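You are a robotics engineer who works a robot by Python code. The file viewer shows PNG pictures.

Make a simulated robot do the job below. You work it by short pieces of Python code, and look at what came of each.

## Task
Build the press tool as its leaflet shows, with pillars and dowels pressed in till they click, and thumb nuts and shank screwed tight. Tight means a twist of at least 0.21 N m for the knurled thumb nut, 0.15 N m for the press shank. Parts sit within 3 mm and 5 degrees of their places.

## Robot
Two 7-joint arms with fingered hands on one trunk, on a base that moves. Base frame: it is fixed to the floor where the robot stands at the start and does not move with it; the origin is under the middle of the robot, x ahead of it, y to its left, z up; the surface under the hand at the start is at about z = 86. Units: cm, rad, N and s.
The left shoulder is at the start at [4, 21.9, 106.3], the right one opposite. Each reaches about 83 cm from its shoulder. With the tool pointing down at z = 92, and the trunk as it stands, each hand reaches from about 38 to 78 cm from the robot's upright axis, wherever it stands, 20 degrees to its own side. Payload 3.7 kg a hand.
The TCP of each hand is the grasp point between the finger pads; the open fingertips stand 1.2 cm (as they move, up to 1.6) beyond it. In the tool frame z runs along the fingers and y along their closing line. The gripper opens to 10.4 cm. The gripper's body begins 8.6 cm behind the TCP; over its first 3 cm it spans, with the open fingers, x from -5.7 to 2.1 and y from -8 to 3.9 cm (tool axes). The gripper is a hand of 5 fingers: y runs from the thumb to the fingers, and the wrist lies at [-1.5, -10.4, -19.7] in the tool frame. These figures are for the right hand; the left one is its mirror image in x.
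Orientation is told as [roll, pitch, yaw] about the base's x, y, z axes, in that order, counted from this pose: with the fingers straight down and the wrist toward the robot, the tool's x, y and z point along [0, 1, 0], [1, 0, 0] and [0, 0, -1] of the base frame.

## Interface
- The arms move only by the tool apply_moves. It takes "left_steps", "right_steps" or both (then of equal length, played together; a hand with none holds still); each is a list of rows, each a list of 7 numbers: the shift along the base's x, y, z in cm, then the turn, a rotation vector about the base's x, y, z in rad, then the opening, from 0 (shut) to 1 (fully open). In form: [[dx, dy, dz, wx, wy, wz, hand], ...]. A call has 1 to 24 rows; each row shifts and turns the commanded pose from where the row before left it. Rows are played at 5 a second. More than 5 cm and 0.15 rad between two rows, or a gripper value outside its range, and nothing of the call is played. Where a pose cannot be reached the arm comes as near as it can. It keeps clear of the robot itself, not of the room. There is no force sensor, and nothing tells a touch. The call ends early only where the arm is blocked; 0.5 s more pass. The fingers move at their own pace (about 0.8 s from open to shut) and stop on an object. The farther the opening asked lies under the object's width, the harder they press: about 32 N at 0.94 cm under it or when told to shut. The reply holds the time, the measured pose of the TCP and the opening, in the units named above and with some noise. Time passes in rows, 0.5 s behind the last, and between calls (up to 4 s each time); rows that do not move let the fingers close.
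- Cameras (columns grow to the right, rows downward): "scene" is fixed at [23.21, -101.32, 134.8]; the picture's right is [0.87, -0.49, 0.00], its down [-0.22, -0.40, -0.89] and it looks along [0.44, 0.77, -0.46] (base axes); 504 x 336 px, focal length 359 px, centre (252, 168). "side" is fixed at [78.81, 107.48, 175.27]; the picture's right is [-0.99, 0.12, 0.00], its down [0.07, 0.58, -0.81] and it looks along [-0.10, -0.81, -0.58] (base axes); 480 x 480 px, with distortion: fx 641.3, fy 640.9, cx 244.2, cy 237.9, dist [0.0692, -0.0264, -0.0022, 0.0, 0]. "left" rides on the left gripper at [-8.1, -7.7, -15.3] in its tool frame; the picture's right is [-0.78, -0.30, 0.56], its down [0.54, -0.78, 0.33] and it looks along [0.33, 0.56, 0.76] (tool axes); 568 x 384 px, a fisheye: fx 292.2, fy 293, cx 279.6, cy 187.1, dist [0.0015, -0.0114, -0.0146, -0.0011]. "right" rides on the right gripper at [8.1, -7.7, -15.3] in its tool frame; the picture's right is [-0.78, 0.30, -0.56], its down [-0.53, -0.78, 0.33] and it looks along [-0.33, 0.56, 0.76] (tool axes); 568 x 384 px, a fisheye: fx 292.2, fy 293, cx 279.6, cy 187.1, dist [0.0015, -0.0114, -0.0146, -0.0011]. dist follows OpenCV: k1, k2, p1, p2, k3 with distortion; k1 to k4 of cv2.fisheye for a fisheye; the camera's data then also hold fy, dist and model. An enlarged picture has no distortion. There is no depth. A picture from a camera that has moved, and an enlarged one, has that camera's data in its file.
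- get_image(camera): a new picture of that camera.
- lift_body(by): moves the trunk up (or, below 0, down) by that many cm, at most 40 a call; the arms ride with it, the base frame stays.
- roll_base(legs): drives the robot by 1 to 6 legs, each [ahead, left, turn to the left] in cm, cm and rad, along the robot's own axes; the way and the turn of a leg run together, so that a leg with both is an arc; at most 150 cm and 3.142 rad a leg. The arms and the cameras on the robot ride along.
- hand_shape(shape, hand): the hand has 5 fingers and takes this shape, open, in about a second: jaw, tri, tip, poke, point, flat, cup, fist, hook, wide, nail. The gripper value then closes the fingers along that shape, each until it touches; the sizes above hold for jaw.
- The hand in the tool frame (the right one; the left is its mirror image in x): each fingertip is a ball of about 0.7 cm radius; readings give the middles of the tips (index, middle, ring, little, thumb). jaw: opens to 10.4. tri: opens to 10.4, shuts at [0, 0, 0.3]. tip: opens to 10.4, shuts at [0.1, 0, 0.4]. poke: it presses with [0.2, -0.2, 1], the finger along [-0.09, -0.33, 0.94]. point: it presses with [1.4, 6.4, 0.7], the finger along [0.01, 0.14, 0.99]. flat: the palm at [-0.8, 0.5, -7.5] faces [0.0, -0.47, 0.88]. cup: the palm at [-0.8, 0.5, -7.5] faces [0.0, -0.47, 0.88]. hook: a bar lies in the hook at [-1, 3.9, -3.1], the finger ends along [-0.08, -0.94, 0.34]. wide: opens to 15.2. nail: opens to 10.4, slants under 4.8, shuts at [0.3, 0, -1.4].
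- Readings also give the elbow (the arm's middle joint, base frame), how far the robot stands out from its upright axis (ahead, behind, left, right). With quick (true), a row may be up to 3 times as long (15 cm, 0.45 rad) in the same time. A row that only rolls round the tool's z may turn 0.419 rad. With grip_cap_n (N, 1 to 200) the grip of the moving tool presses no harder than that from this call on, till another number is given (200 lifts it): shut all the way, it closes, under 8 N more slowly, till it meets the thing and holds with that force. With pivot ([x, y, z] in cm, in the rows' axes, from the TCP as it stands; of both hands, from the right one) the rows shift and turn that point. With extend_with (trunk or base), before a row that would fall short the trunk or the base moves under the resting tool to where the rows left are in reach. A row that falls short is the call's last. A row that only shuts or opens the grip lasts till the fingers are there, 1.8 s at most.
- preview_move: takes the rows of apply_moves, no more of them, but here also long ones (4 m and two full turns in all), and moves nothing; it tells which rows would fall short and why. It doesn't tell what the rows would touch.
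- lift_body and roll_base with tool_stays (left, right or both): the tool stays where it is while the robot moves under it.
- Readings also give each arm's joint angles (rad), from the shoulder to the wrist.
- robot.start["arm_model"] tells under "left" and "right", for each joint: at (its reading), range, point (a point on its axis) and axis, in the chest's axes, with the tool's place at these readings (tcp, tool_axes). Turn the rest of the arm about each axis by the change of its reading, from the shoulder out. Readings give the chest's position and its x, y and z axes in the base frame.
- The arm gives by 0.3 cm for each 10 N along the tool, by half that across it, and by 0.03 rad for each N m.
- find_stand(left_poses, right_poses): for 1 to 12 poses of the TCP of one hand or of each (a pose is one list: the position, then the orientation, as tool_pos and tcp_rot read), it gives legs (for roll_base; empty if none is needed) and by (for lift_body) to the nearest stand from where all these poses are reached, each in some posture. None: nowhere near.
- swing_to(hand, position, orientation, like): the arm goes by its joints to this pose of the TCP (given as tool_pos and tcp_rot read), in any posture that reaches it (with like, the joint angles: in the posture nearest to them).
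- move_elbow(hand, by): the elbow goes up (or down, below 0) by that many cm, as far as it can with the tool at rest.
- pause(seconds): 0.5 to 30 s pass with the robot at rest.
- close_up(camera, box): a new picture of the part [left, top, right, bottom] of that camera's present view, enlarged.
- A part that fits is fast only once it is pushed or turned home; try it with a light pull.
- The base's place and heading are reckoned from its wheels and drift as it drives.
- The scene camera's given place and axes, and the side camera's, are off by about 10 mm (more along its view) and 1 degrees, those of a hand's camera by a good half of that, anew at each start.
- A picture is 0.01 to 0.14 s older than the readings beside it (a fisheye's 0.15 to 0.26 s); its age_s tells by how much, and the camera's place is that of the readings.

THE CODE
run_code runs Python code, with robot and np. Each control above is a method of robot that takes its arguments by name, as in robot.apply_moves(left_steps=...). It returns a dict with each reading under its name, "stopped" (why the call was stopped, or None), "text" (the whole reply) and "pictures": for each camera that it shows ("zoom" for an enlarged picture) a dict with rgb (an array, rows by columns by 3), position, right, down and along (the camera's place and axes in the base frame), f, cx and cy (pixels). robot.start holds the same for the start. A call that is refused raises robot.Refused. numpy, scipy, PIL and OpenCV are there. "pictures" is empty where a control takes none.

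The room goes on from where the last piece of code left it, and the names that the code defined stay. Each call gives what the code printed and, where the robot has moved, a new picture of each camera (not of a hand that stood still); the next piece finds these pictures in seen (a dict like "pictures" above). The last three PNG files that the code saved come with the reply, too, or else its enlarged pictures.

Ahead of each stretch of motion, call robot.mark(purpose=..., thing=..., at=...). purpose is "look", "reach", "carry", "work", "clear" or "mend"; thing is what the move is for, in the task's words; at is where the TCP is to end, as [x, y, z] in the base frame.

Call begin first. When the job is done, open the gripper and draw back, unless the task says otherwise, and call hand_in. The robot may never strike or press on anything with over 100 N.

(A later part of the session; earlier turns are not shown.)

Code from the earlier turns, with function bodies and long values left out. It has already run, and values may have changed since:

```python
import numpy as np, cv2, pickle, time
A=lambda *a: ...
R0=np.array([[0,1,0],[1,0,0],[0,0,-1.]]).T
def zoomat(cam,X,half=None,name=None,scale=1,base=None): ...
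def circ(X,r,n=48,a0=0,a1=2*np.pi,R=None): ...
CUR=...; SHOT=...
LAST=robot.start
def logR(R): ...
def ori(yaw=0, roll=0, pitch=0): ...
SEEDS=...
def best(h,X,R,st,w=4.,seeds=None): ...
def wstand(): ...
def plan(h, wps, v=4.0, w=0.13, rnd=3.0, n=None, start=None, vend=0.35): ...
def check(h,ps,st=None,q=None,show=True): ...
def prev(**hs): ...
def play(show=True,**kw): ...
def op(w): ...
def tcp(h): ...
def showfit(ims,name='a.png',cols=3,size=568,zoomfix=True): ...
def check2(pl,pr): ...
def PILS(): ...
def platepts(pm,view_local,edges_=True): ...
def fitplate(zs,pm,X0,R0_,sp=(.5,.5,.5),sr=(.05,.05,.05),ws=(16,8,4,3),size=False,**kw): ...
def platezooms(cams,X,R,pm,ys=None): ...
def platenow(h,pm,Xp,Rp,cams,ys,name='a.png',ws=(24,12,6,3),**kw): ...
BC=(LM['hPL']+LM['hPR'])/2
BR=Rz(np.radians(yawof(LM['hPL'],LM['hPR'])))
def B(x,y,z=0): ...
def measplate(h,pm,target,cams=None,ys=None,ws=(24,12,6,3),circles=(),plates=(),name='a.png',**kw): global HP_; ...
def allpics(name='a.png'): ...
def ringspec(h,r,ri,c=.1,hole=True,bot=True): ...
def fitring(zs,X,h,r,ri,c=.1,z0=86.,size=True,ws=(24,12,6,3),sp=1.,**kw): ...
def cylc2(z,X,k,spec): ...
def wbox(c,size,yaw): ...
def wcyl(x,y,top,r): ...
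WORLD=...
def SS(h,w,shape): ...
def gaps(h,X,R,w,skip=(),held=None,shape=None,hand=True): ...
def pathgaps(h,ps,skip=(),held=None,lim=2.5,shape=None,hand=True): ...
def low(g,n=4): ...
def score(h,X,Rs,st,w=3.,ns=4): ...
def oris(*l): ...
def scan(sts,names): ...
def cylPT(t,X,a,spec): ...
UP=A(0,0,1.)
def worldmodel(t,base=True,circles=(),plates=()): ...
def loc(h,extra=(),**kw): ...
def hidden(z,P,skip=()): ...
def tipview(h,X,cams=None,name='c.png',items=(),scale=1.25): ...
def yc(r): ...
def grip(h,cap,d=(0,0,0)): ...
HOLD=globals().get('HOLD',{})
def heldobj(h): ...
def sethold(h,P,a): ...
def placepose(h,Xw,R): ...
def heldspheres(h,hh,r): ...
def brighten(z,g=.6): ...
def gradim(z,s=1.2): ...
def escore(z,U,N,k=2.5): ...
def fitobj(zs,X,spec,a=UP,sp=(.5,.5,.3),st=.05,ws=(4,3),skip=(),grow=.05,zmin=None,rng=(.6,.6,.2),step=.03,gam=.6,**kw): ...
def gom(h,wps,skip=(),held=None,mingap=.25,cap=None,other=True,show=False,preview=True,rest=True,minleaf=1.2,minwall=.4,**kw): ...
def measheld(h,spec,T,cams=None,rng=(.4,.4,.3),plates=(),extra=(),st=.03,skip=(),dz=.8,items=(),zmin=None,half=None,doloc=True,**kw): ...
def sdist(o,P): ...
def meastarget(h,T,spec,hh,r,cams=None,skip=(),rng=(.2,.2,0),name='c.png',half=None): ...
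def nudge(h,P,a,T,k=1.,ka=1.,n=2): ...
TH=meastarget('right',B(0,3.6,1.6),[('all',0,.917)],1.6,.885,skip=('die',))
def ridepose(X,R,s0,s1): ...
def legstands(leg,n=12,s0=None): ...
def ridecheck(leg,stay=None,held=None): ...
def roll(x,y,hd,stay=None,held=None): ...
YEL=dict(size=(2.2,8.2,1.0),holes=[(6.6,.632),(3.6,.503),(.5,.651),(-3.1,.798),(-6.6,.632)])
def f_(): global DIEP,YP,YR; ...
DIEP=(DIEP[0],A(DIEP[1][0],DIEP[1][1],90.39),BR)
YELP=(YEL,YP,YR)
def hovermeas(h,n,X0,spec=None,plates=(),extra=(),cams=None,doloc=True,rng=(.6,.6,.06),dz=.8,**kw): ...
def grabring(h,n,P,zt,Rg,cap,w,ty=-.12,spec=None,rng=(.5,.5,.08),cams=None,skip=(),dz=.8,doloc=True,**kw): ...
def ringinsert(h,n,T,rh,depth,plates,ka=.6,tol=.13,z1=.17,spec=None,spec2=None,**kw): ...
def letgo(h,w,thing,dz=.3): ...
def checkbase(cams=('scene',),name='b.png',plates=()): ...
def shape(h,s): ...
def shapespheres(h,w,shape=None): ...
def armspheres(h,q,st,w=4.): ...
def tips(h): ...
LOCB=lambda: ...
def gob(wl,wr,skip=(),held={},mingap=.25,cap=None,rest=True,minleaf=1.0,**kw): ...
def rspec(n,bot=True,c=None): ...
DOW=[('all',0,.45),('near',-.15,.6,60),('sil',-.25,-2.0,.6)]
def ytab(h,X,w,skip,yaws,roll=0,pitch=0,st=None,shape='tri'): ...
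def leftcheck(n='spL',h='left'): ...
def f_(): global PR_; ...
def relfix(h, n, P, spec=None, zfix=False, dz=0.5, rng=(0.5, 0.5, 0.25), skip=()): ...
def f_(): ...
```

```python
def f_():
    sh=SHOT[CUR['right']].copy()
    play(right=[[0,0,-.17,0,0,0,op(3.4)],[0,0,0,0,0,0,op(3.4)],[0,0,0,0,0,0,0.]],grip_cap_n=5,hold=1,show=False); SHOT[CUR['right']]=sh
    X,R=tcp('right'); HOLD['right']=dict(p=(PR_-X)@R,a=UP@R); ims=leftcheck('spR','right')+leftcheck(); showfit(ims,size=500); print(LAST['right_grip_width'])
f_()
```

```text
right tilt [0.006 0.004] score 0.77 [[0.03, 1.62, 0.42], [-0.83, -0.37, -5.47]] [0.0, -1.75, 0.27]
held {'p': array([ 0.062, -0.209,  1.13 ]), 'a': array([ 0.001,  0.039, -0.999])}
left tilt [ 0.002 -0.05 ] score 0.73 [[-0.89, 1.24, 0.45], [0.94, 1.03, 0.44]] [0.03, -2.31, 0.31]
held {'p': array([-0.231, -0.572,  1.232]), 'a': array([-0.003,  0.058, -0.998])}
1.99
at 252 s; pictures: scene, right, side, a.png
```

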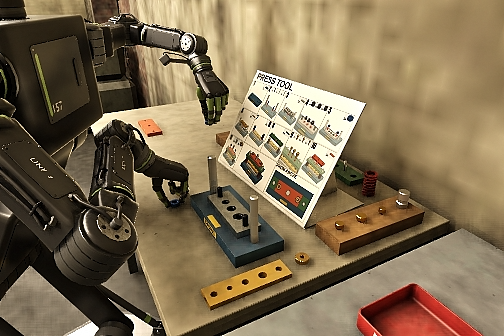

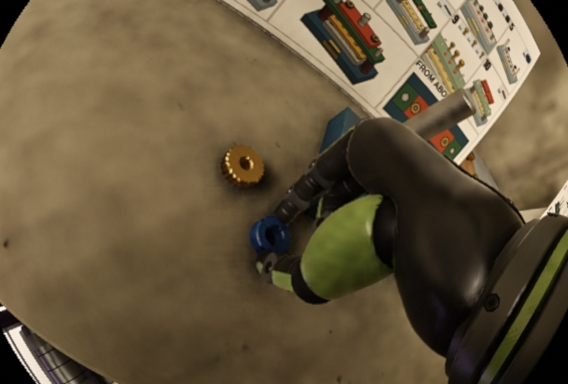

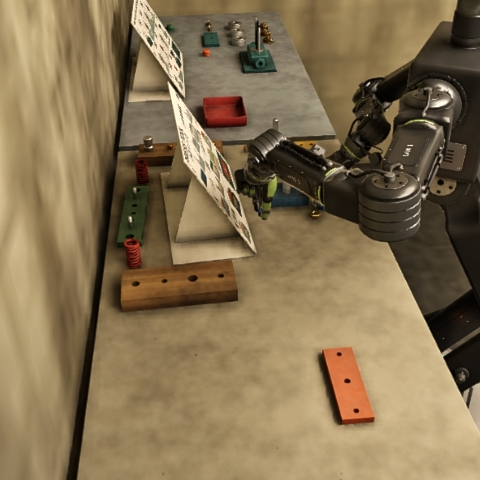

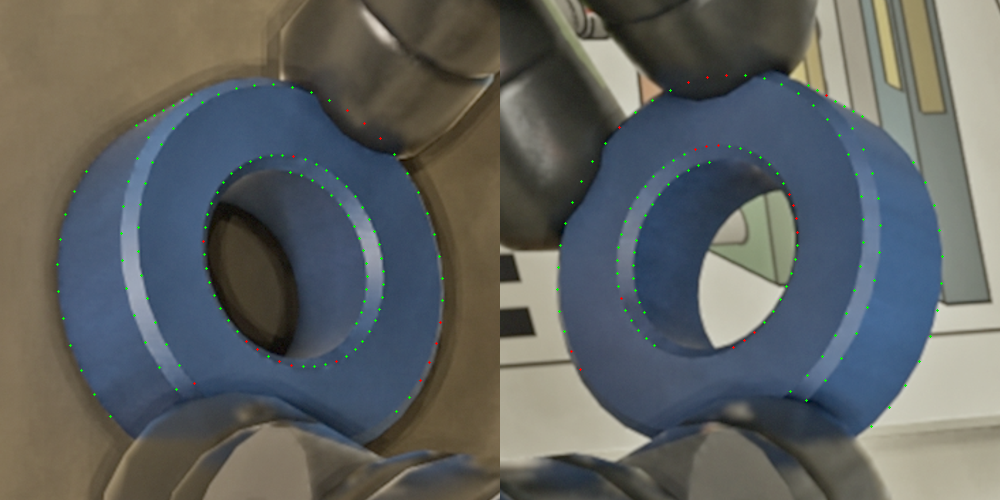

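```python
def f_():
    global TH
    X,R=tcp('right'); T=B(0.028,6.6,4.); Xp,Rp=placepose('right',T+A(0,0,.6),ori(-8))
    robot.mark(purpose='carry',thing='blue spacer',at=list(map(float,Xp-A(0,0,3.0))))
    gom('right',[(X+A(0,0,2),None,None,.8),(A(43.6,-27.5,92.5),None,None,2),(A(45.8,-33.5,95),Rp,None,2),(Xp+A(-1.5,-.3,.5),None,None,2),(Xp,None,None,1.5)],held=heldspheres('right',1,1.3),rnd=2.5,skip=('bench',))
    measheld('right',rspec('spR'),T,plates=[DIEP],items=[('loop',circ(T,.45),(255,255,0))],name=None,dz=.3,st=.1)
    TH=meastarget('right',T,DOW,1.0,1.3,skip=('DL',)); leftcheck()
f_()
```

```text
right 12 rows {'leaf': (12.77, 12), 'wall': (42.82, 12), 'chest': (3.64, 1), 'armz': (95.83, 0), '-err': (-0.02, 1), 'jm': (0.14, 6)} q [ 1.026  0.39  -1.337  2.128  0.512 -1.546  1.118] elb [ 25.246 -57.969 107.076]
gaps right {'DL': (0.71, 12), 'base': (1.53, 0), 'PL': (1.62, 12), 'nutL': (1.71, 0)}
arm-arm (17.6, 4)
preview: ['every row is in reach']
at [ 52.035 -34.012  94.56 ] want [ 52.173 -34.112  94.513] q [1.028, 0.391, -1.344, 2.14, 0.504, -1.548, 1.126] w 1.95
located right d [ 0.16  -0.027 -0.108] [ 0.001 -0.     0.002] good 192/215 tcp [ 52.195 -34.04   94.453]
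fit [ 52.091 -33.977  93.233   0.016   0.004] ['right 107/138', 'scene 138/151']
held {'p': array([ 0.046, -0.165,  1.214]), 'a': array([ 0.008,  0.059, -0.998])}
off [0.074 0.05  0.457] tilt [0.016 0.004] score 0.65
fit [ 52.019 -33.993  92.768   0.     -0.   ] ['right 7/10', 'scene 46/50']
target d [ 0.001  0.034 -0.007] off [0.072 0.016 0.465]
left tilt [ 0.002 -0.051] score 0.75 [[-0.89, 1.24, 0.45], [0.94, 1.03, 0.44]] [0.03, -2.31, 0.31]
held {'p': array([-0.237, -0.563,  1.246]), 'a': array([-0.004,  0.058, -0.998])}
at 256 s; pictures: scene, right, side, a.png, c.png
```

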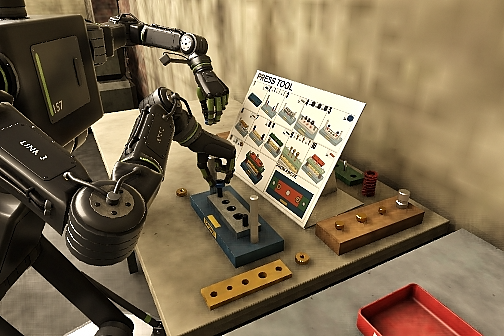

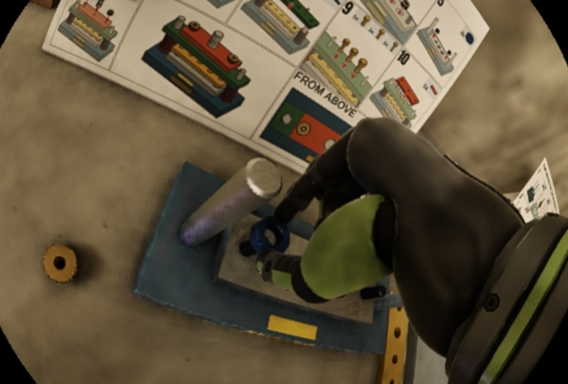

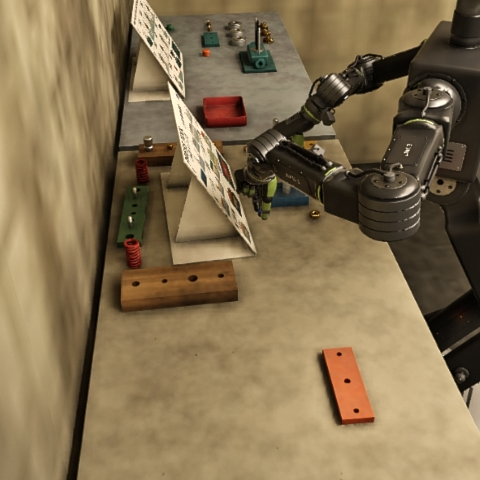

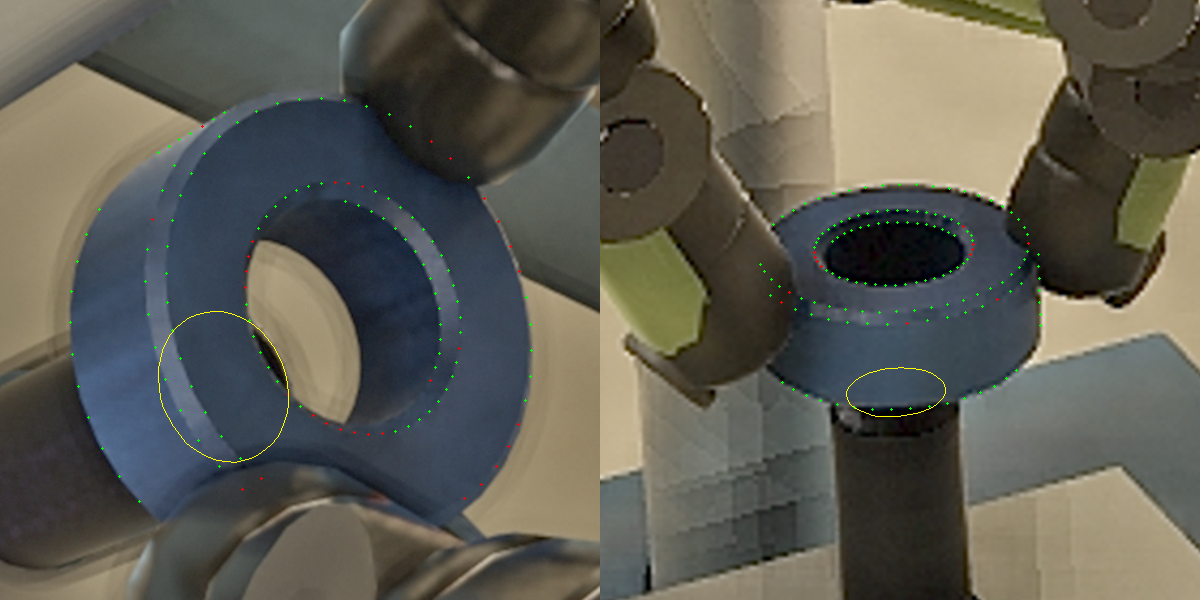

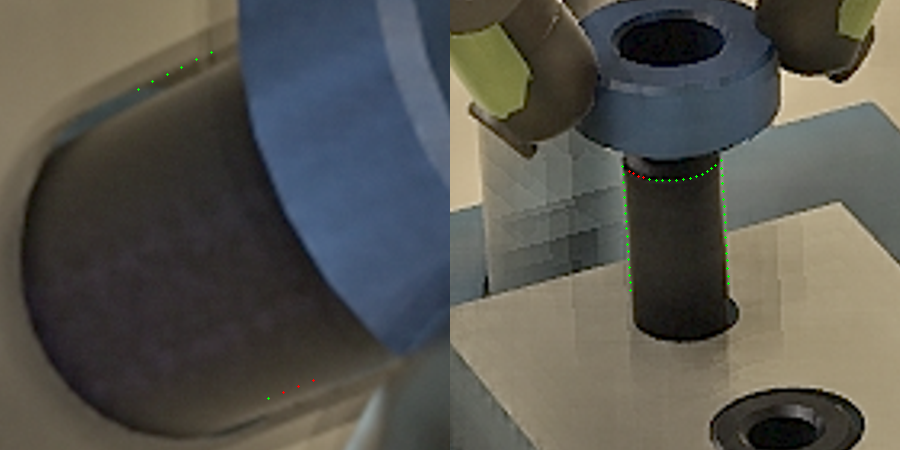

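```python
def f_():
    play(right=[[-.06,-.015,-.3,0,0,0,0]]+[[0,0,-d,0,0,0,0] for d in(.3,.3,.4,.5,.55,.35)],show=False)
    measheld('right',rspec('spR'),B(0,6.6,1.6),plates=[DIEP],name=None,dz=.5,st=.05,skip=('DL',))
f_()
```

```text
located right d [0.12  0.104 0.011] [0.004 0.004 0.002] good 139/171 tcp [ 52.203 -34.248  91.824]
fit [ 52.071 -34.074  90.628   0.006  -0.05 ] ['right 96/136', 'scene 122/151']
held {'p': array([ 0.15 , -0.202,  1.189]), 'a': array([-0.046,  0.053, -0.998])}
off [ 0.081 -0.048  0.252] tilt [ 0.006 -0.05 ] score 0.51
at 258 s; pictures: scene, right, side, a.png
```

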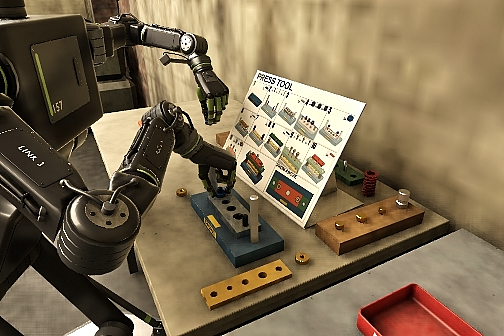

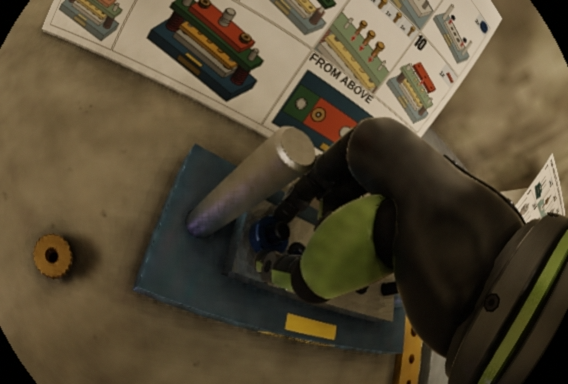

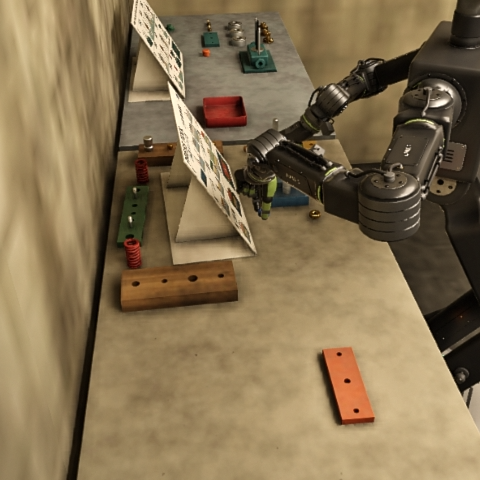

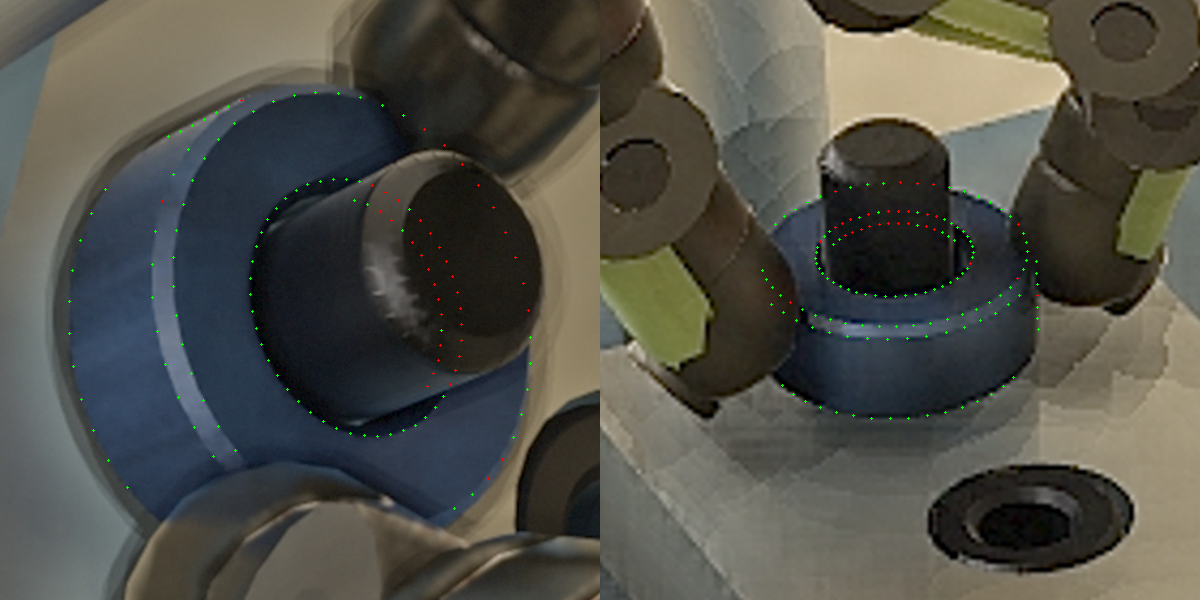

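```python
def f_():
    play(right=[[0,0,-.2,0,0,0,0]],show=False,rest=False)
    X,R=tcp('right'); robot.mark(purpose='clear',thing='blue spacer',at=[33,-55,98])
    play(right=[[0,0,0,0,0,0,op(3.4)],[0,0,0,0,0,0,op(3.4)]],show=False,rest=False)
    gom('right',[(X+A(0,-.2,4.2),None,None,2),(A(46,-39,97.5),ori(10),None),(A(33,-55,98),ori(88),op(8))],rnd=4,rest=False,skip=('DL',))
    shape('right','tri')
    P,a,ims=fitobj([zoomat('scene',B(0,6.6,2))],B(0,6.6,1.6),[('near',1,1.22,80),('near',.92,1.3,70),('near',1,.72,80),('sil',.15,.85,1.3),('bot',0,1.3,.08,60)],sp=(.05,.05,.3),st=.01,rng=(.06,.06,.4)); print((P-BC)@BR); showfit(ims+leftcheck(),size=450)
    WORLD['sp1']=wcyl(*B(0,6.6,2.6),1.3)
    T=B(0,-6.6,4.); Xp,Rp=placepose('left',T+A(0,0,.6),ori(-8)); X,R=tcp('left')
    ps=plan('left',[(A(60,-22,102),ori(-65),None),(A(57,-36,101),ori(-30),None),(Xp+A(0,.5,4),Rp,None),(Xp,None,None,2)],rnd=4,v=3); check('left',ps); pathgaps('left',ps,held=heldspheres('left',1,1.3)); check2(ps,[(*tcp('right'),1.)]); prev(left=ps)
f_()
```

```text
right 17 rows {'leaf': (9.94, 0), 'wall': (41.96, 0), 'chest': (9.54, 0), 'armz': (100.05, 0), '-err': (-0.01, 17), 'jm': (0.21, 6)} q [ 1.117  1.162 -1.157  1.868  2.043 -1.524 -1.436] elb [  4.825 -66.455 116.789]
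gaps right {'die': (0.12, 0), 'base': (1.72, 0), 'PL': (2.27, 0)}
arm-arm (18.7, 0)
preview: ['every row is in reach']
at [ 32.686 -54.877  97.83 ] want [ 33. -55.  98.] q [1.079, 1.159, -1.112, 1.883, 2.026, -1.531, -1.417] w 8.35
tri 9.59 [[0.91, 5.86, 0.29], [-0.9, 5.3, 0.39], [-2.48, -0.73, -5.53], [-3.68, -0.79, -6.22], [0.03, -5.96, 0.2]]
fit [ 52.062 -34.138  90.422   0.004   0.001] ['scene 85/93']
[0.075 6.491 1.646]
left tilt [-0.    -0.053] score 0.75 [[-0.89, 1.24, 0.45], [0.94, 1.03, 0.44]] [0.03, -2.31, 0.31]
held {'p': array([-0.233, -0.56 ,  1.253]), 'a': array([-0.005,  0.059, -0.998])}
left 17 rows {'leaf': (4.47, 0), 'wall': (29.57, 9), 'chest': (5.92, 17), 'armz': (108.72, 17), '-err': (-0.02, 17), 'jm': (0.17, 15)} q [ 1.402 -0.079 -1.677  1.521  0.772 -1.787  2.005] elb [ 56.053 -18.878 116.912]
gaps left {'DR': (0.84, 17), 'PR': (1.81, 17)}
arm-arm (1.9, 17)
preview: ['every row is in reach']
at 271 s; pictures: scene, right, side, a.png
```

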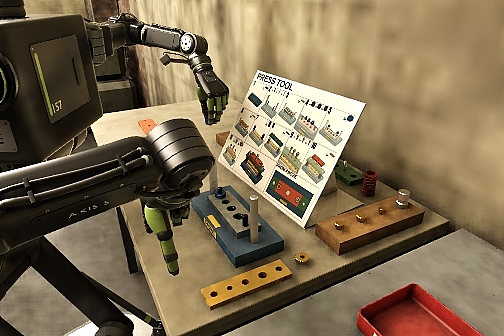

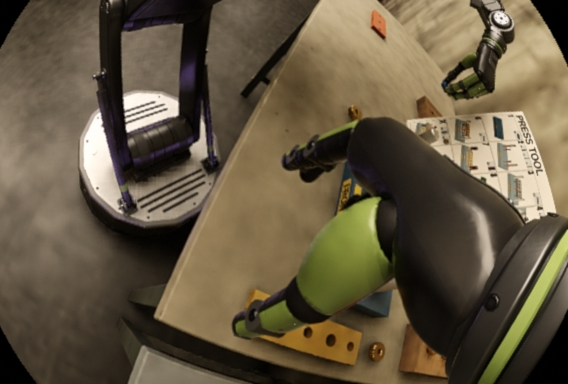

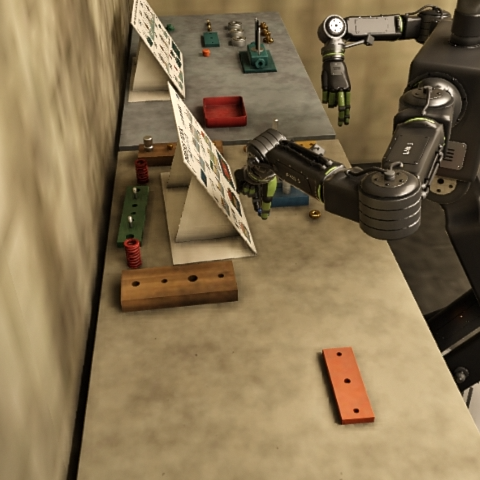

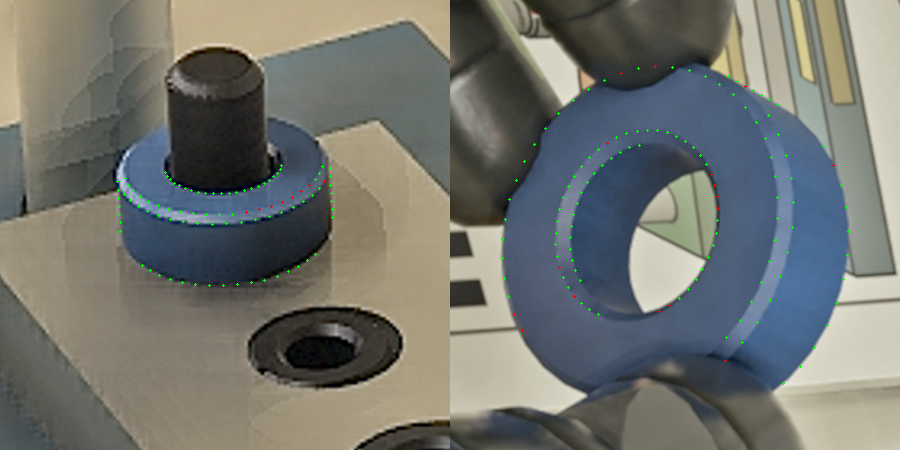

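```python
def f_():
    global TH
    T=B(0.02,-6.6,4.); Xp,Rp=placepose('left',T+A(0,0,.6),ori(-7))
    robot.mark(purpose='carry',thing='blue spacer',at=list(map(float,Xp-A(0,0,3.0))))
    gom('left',[(A(60,-22,101),ori(-65),None),(A(57.5,-36,99),ori(-30),None),(Xp+A(0,1.,3),Rp,None),(Xp,None,None,1.5)],rnd=4,v=3,held=heldspheres('left',1,1.3))
    measheld('left',rspec('spL'),T,plates=[DIEP],items=[('loop',circ(T,.45),(255,255,0))],name=None,dz=.3,st=.1)
    TH=meastarget('left',T,DOW,1.0,1.3,skip=('DR',))
f_()
```

```text
left 17 rows {'leaf': (4.47, 0), 'wall': (29.65, 9), 'chest': (5.82, 17), 'armz': (108.72, 17), '-err': (-0.02, 17), 'jm': (0.15, 15)} q [ 1.376 -0.083 -1.65   1.512  0.744 -1.815  1.996] elb [ 55.861 -18.887 116.172]
gaps left {'DR': (0.84, 17), 'PR': (1.81, 17)}
arm-arm (2.1, 17)
preview: ['every row is in reach']
at [ 52.305 -46.919  94.762] want [ 52.243 -47.045  94.659] q [1.398, -0.061, -1.658, 1.55, 0.768, -1.817, 2.011] w 1.56
located left d [0.071 0.112 0.076] [-0.001 -0.001 -0.001] good 251/263 tcp [ 52.377 -46.808  94.838]
fit [ 51.882 -46.978  93.525   0.004  -0.007] ['left 110/129', 'scene 110/117']
held {'p': array([-0.229, -0.545,  1.283]), 'a': array([-0.009,  0.063, -0.998])}
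off [0.149 0.246 0.75 ] tilt [ 0.004 -0.007] score 0.74
fit [ 51.727 -47.231  92.784   0.001  -0.001] ['left 27/35', 'scene 74/83']
target d [-0.006 -0.007  0.008] off [0.155 0.253 0.741]
at 288 s; pictures: scene, left, side, a.png, c.png
```

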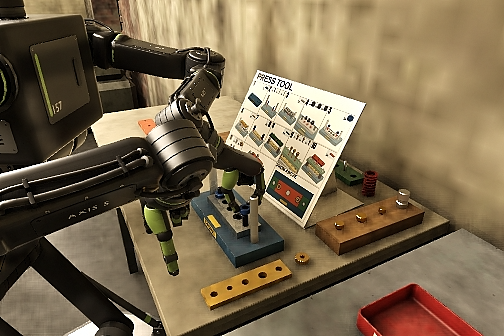

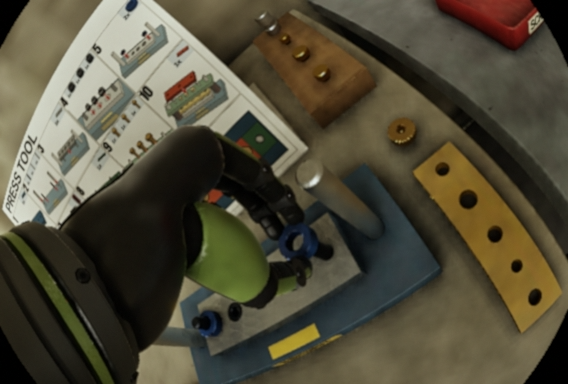

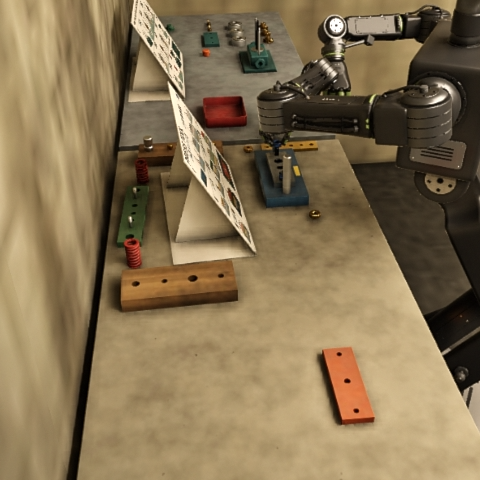

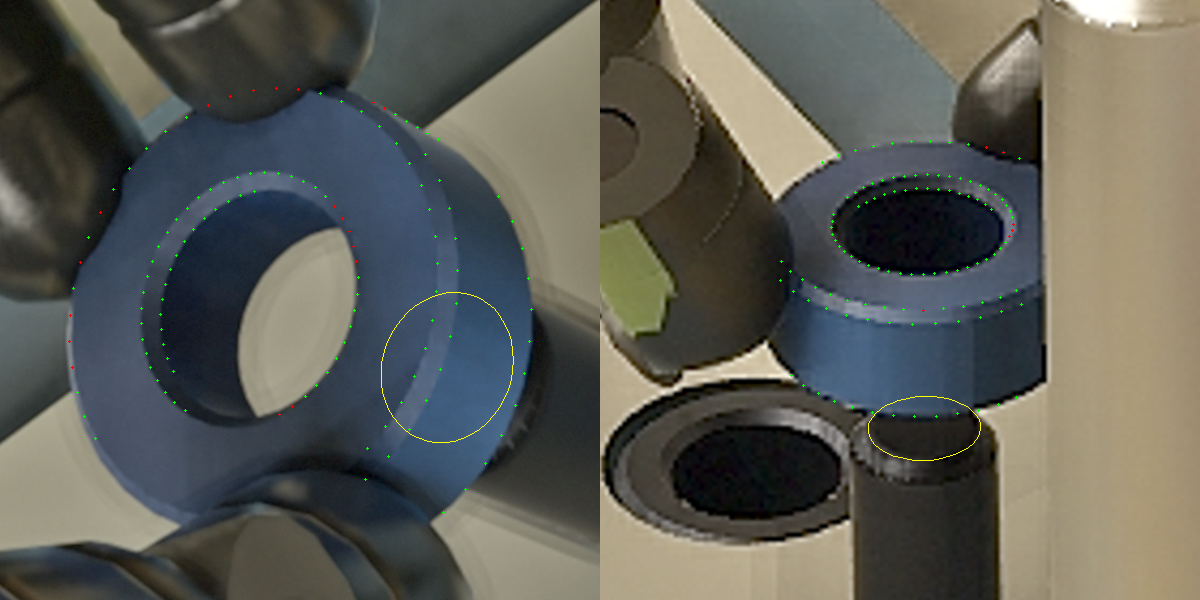

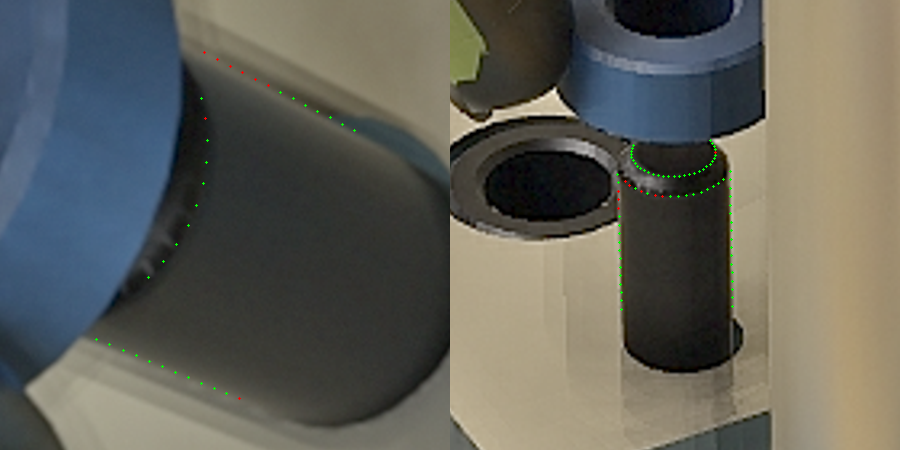

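```python
def f_():
    P,a=heldobj('left'); nudge('left',P,a,TH+A(0,0,.2),ka=0)
    P,a=measheld('left',rspec('spL'),TH,plates=[DIEP],name=None,dz=.3,st=.05,rng=(.2,.2,.2)); o=P-TH
    assert np.hypot(*o[:2])<.2
    play(left=[[-.8*o[0],-.8*o[1],-o[2],0,0,0,0]]+[[0,0,-d,0,0,0,0] for d in(.25,.3,.4,.5,.5,.35)],show=False)
    measheld('left',[('near',1,1.22,80),('near',.92,1.3,70),('near',1,.72,80),('sil',.15,.85,1.3),('bot',0,1.3,.08,60)],B(0,-6.6,1.6),plates=[DIEP],name=None,dz=.5,st=.05,skip=('DR',))
f_()
```

```text
located left d [0.177 0.148 0.068] [ 0.001 -0.    -0.002] good 224/250 tcp [ 52.273 -47.064  94.304]
fit [ 51.723 -47.248  93.031   0.015  -0.01 ] ['left 102/127', 'scene 110/119']
held {'p': array([-0.251, -0.593,  1.242]), 'a': array([-0.01 ,  0.073, -0.997])}
off [-0.004 -0.017  0.247] tilt [ 0.015 -0.01 ] score 0.73
located left d [ 0.157  0.16  -0.023] [ 0.001 -0.001 -0.001] good 171/212 tcp [ 52.328 -47.181  91.688]
fit [ 51.773 -47.317  90.439  -0.003  -0.037] ['left 58/64', 'scene 59/62']
held {'p': array([-0.205, -0.602,  1.217]), 'a': array([-0.038,  0.058, -0.998])}
off [ 0.06  -0.093  0.063] tilt [-0.003 -0.037] score 0.71
at 307 s; pictures: scene, left, side, a.png
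```

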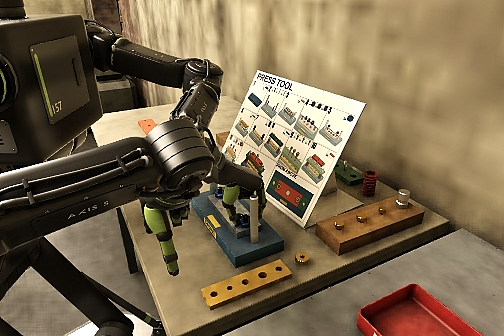

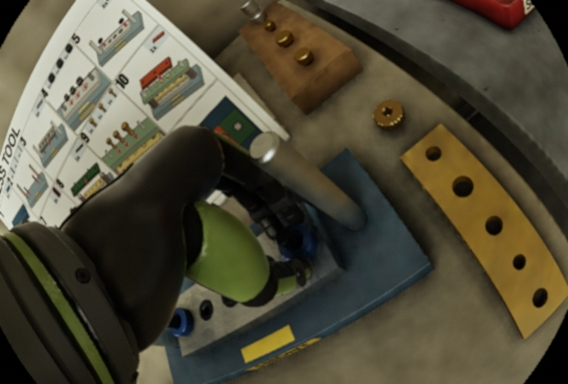

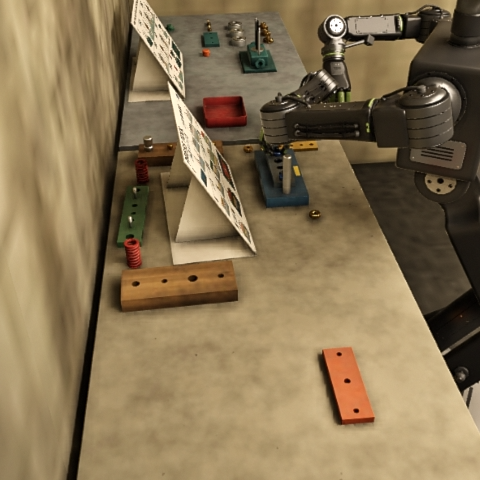

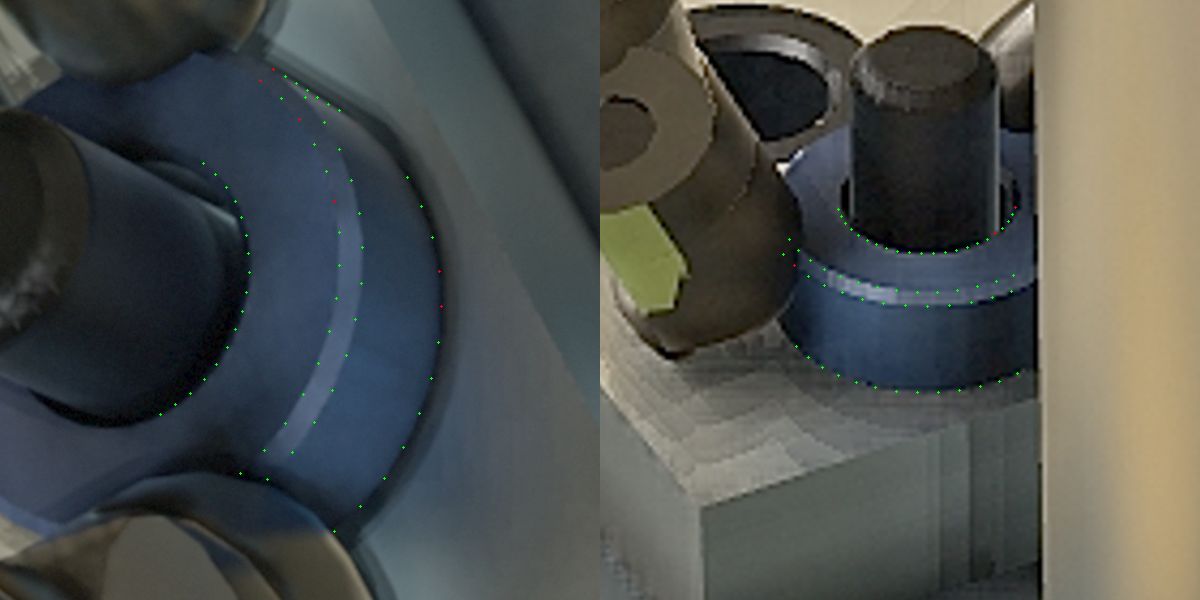

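```python
def f_():
    WORLD['sp2']=wcyl(*B(0,-6.6,2.6),1.3)
    X,R=tcp('left'); robot.mark(purpose='clear',thing='blue spacer',at=[66,-1,104])
    play(left=[[0,0,0,0,0,0,op(3.8)],[0,0,0,0,0,0,op(3.8)]],show=False,rest=False)
    Xr,Rr=tcp('right'); Rg=ori(88.46,0,-1); Xg=A(45.7,-58.56,87.1)
    gom('left',[(X+A(0,.3,4.5),None,None,2),(A(57.5,-36,100),ori(-30),None),(A(60,-21,102),ori(-65),None),(A(66,0,103),ori(-85),op(4.6))],rnd=4,rest=False,skip=('sp2','DR'))
    robot.mark(purpose='reach',thing='yellow stripper plate',at=list(map(float,Xg)))
    gom('right',[(Xg+A(-3,-.3,7),Rg,op(5)),(Xg+A(0,-.2,1.6),None,op(4.8),2)],rnd=3)
f_()
def f_():
    global YP2,YR2
    loc('right',plates=[DIEP],extra=[(A(58.275,-58.445,86),[('all',1.4,.5)])])
    YP2,YR2=platenow('right',YEL,YP,YR,('right','scene'),{'right':[6,1],'scene':[3]},ws=(12,6,4,3))
f_()
```

```text
left 18 rows {'leaf': (3.78, 16), 'wall': (27.3, 18), 'chest': (5.56, 0), 'armz': (105.62, 0), '-err': (-0.02, 1), 'jm': (0.16, 3)} q [ 1.545  1.79  -1.54   2.029  2.018 -1.087 -0.788] elb [ 44.839  30.25  122.569]
gaps left {'die': (0.01, 0), 'base': (1.61, 0), 'PR': (1.77, 0), 'PL': (2.29, 7.3)}
arm-arm (1.8, 1)
preview: ['every row is in reach']
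at [ 66.168   0.1   103.046] want [ 66.   0. 103.] q [1.461, 1.785, -1.445, 2.023, 2.042, -1.087, -0.792] w 4.51
right 8 rows {'leaf': (16.5, 8), 'wall': (45.62, 8), 'chest': (12.93, 8), 'armz': (103.24, 8), '-err': (-0.0, 8), 'jm': (0.4, 4)} q [ 1.112  0.694 -1.214  1.175  1.891 -1.567 -1.707] elb [ 18.31  -63.884 111.441]
gaps right {'yellow': (0.8, 8), 'base': (1.07, 8), 'bench': (1.65, 8)}
arm-arm (32.2, 0)
preview: ['every row is in reach']
at [ 45.95  -58.842  88.751] want [ 45.7  -58.76  88.7 ] q [1.117, 0.688, -1.208, 1.171, 1.89, -1.574, -1.698] w 4.79
located right d [-0.046  0.328 -0.187] [ 0.003 -0.001  0.002] good 235/263 tcp [ 45.906 -58.513  88.565]
fit [ 46.152 -58.29   86.802   0.009  -0.003   0.   ] ['right 84/167', 'right 95/167', 'scene 160/212']
plate [ 46.152 -58.29   86.802] [ 0.005 -0.01   1.544] in tool [-0.245  0.188  1.767] [-0.006  0.014  0.001]
at 322 s; pictures: scene, right, left, side, b.png, a.png
```

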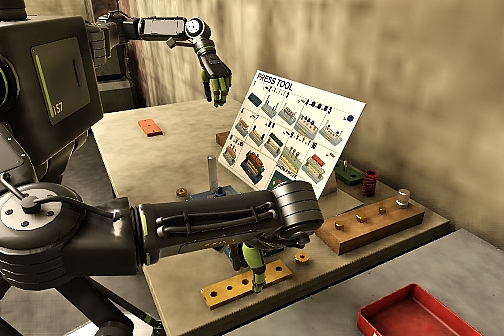

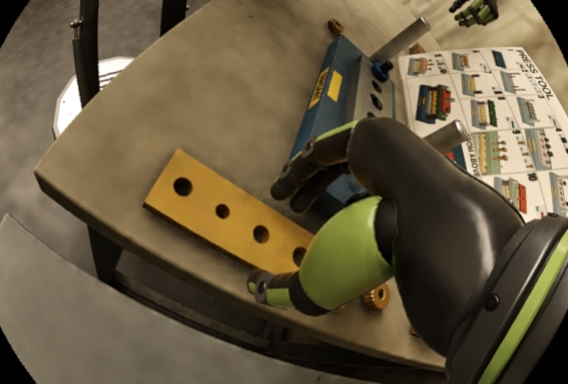

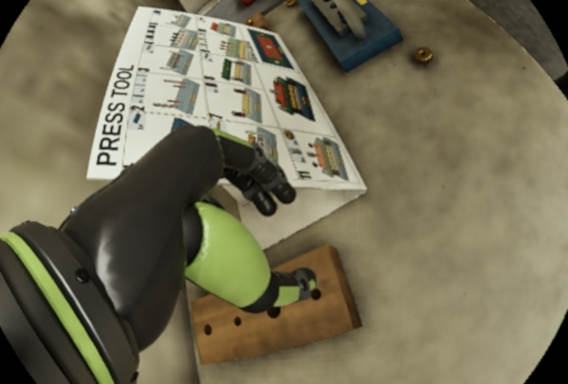

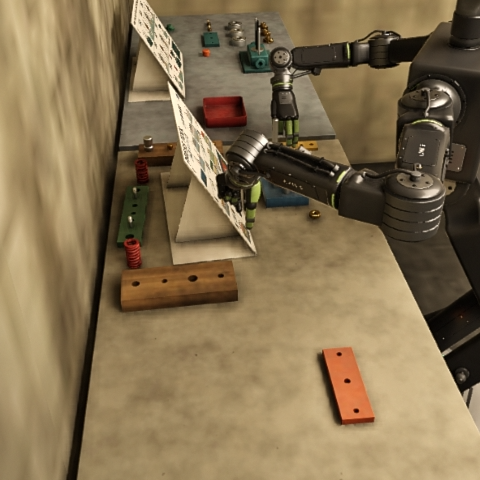

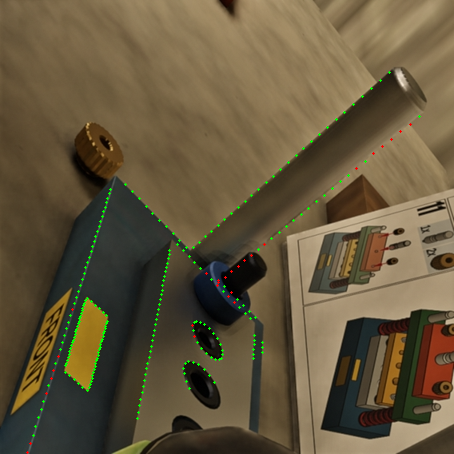

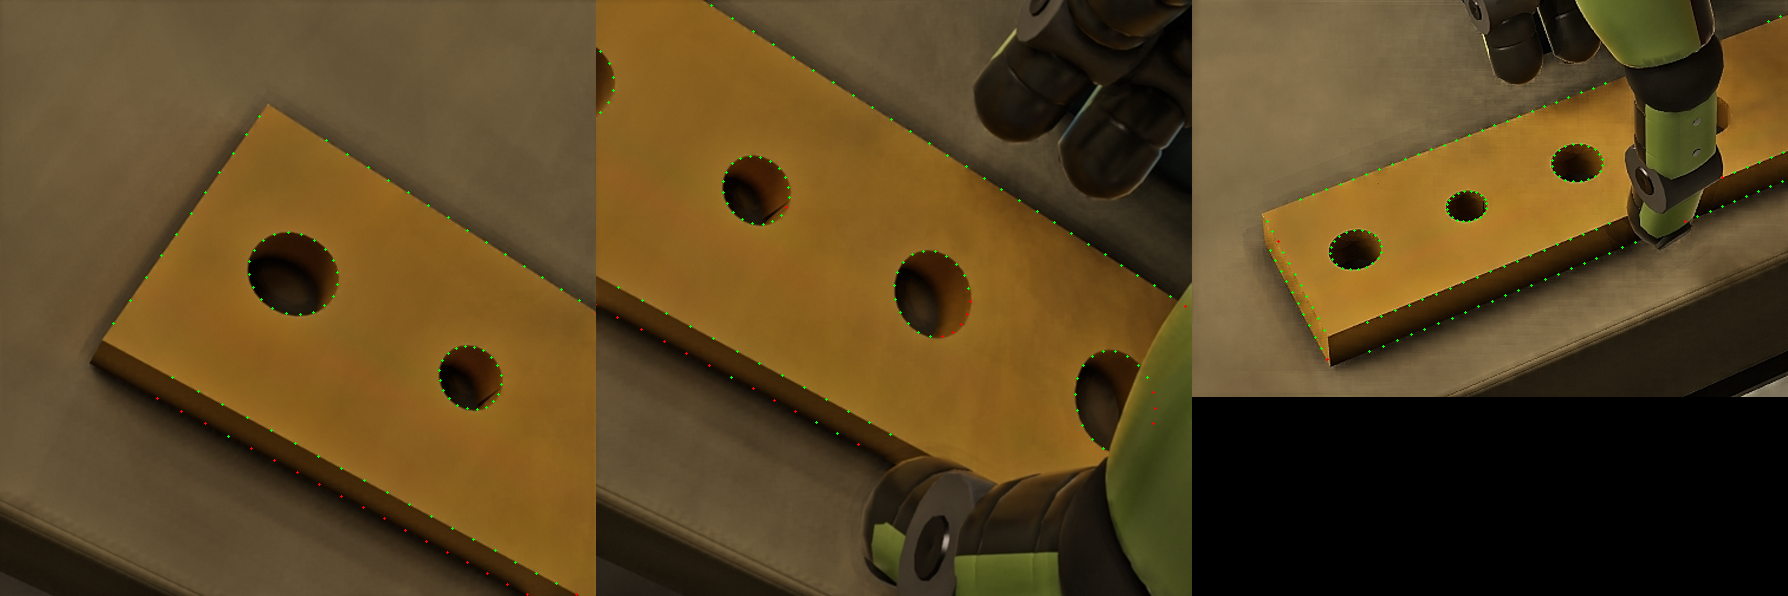

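```python
def f_():
    SHOT[CUR['right']]=np.zeros(6)
    loc('right',plates=[DIEP,YELP],nz=5); X,R=tcp('right'); print((YP-X)@R, logR(R0@R.T@YR), tips('right'))
    X,R,ims=fitplate(platezooms(('scene',),YP,YR,YEL,{'scene':[3]}),YEL,YP,YR,sp=(.3,.3,.01),sr=(.002,.002,.02),ws=(6,4,3)); print(X-YP)
f_()
```

```text
located right d [-0.117  0.175 -0.035] [0.    0.001 0.002] good 372/411 tcp [ 45.834 -58.666  88.716]
[-0.241  0.168  1.728] [-0.006  0.019  0.001] [[ 45.118 -55.567  88.383]
 [ 46.808 -55.564  88.344]
 [ 45.755 -61.758  88.323]]
fit [ 46.065 -58.474  86.993   0.001  -0.     -0.   ] ['scene 162/212']
[-0.005 -0.005  0.002]
at 322 s; pictures: b.png
```

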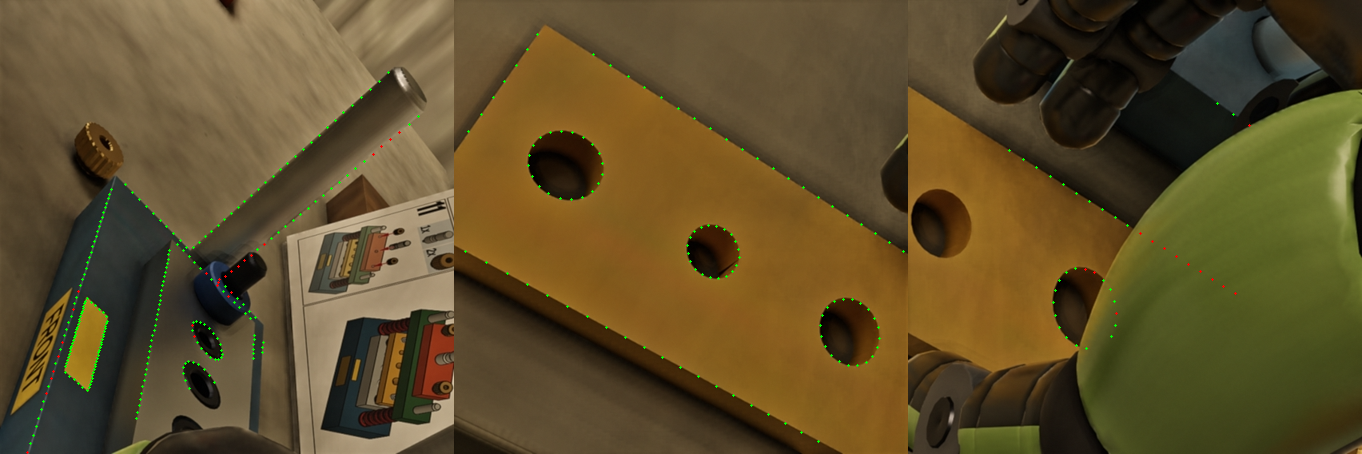

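```python
def f_():
    X,R=tcp('right'); Xg=A(45.9,-58.52,87.08)
    play(right=plan('right',[(A(45.88,-58.52,88.2),None,None,.7),(Xg,None,None,.7)],rnd=0),show=False)
    loc('right',plates=[DIEP,YELP],nz=5,name=None); X,R=tcp('right'); print((YP-X)@R, tips('right'))
    P,T=platepts(YEL,np.zeros(3)); tipview('right',X,items=[('pts',P@YR.T+YP)])
f_()
```

```text
located right d [ 0.039 -0.036  0.062] [-0.001 -0.     0.   ] good 355/404 tcp [ 45.979 -58.656  87.384]
[-0.086  0.178  0.398] [[ 45.273 -55.553  87.074]
 [ 46.834 -55.55   87.043]
 [ 45.893 -61.744  86.964]]
at 323 s; pictures: scene, right, side, c.png
```

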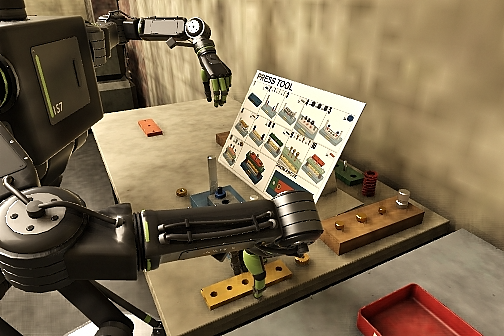

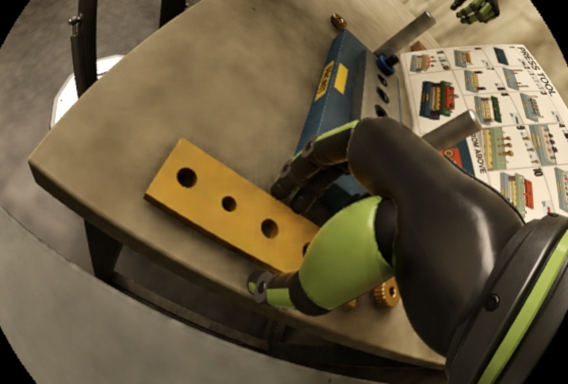

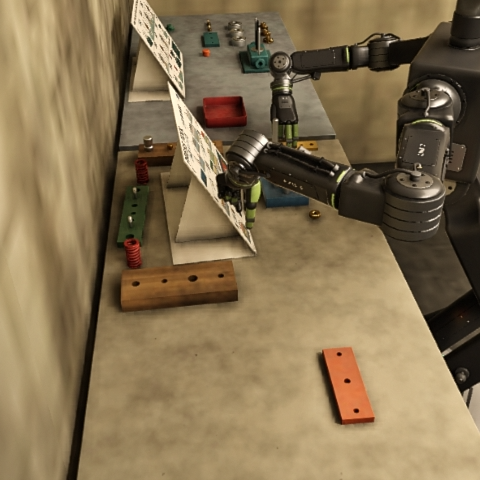

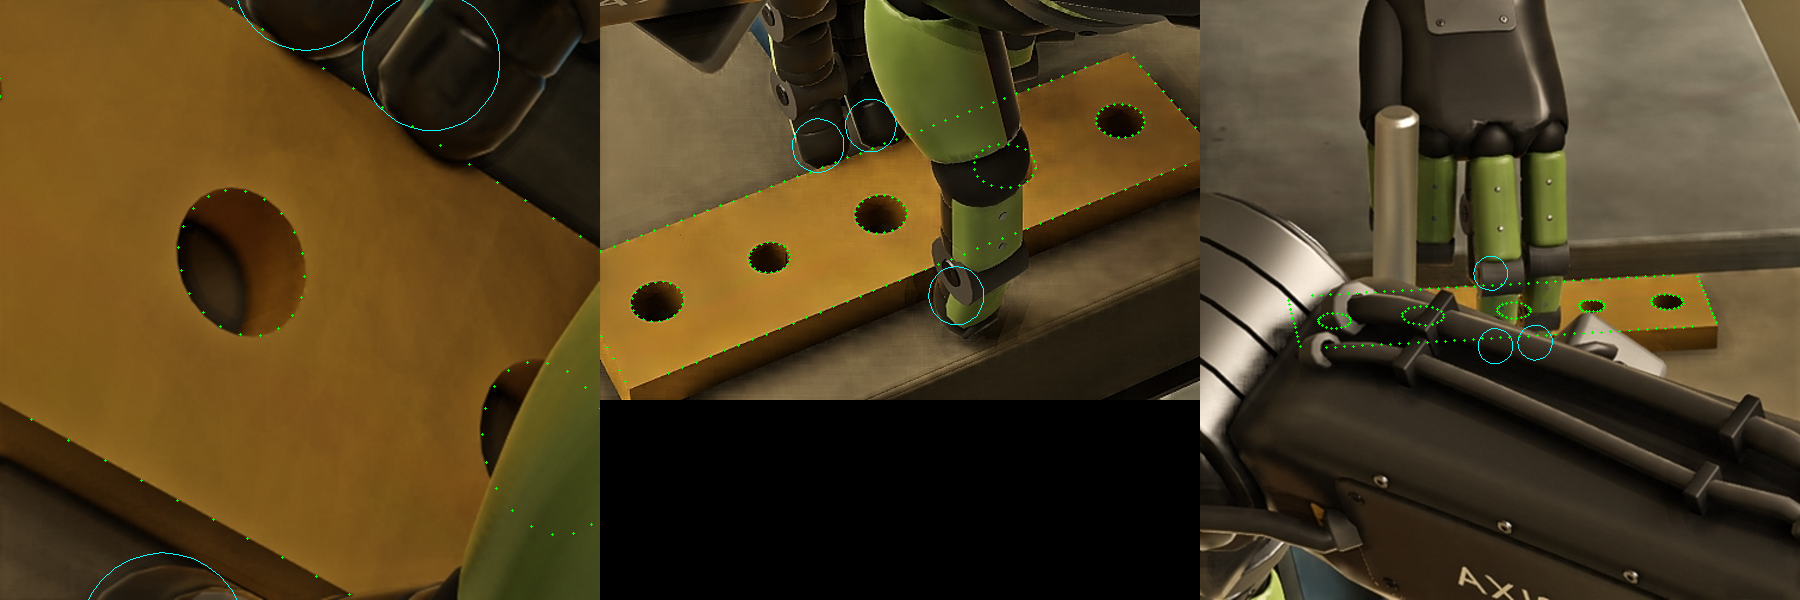

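```python
def f_():
    global HP_
    play(right=[[0,.06,-.2,0,0,0,op(4.8)],[0,0,-.2,0,0,0,op(4.8)]],show=False)
    loc('right',plates=[DIEP,YELP],nz=5,name=None); X,R=tcp('right'); print((YP-X)@R, tips('right'))
    assert X[2]<87.2
    sh=SHOT[CUR['right']].copy(); grip('right',18); SHOT[CUR['right']]=sh
    Xp,Rp=platenow('right',YEL,YP,YR,('right','scene'),{'right':[6,1],'scene':[3]},ws=(30,16,8,4,3)); X,R=tcp('right'); HP_=dict(p=(Xp-X)@R,R=R.T@Rp)
f_()
```

```text
located right d [ 0.062  0.155 -0.018] [-0.002 -0.002  0.001] good 357/404 tcp [ 45.938 -58.632  87.161]
[-0.125  0.162  0.175] [[ 45.157 -55.531  86.795]
 [ 46.906 -55.593  86.829]
 [ 45.842 -61.72   86.744]]
w 3.87 [[0.9, 2.71, 0.43], [-1.02, 2.7, 0.23], [-2.52, -0.56, -6.39], [-3.75, -0.59, -7.02], [0.0, -2.61, 0.29]]
fit [ 46.167 -58.414  86.737   0.03   -0.014  -0.009] ['right 62/161', 'right 68/161', 'scene 136/201']
plate [ 46.167 -58.414  86.737] [ 0.014 -0.035  1.535] in tool [-0.215  0.059  0.353] [-0.014 -0.017 -0.005]
at 327 s; pictures: scene, right, side, a.png
```

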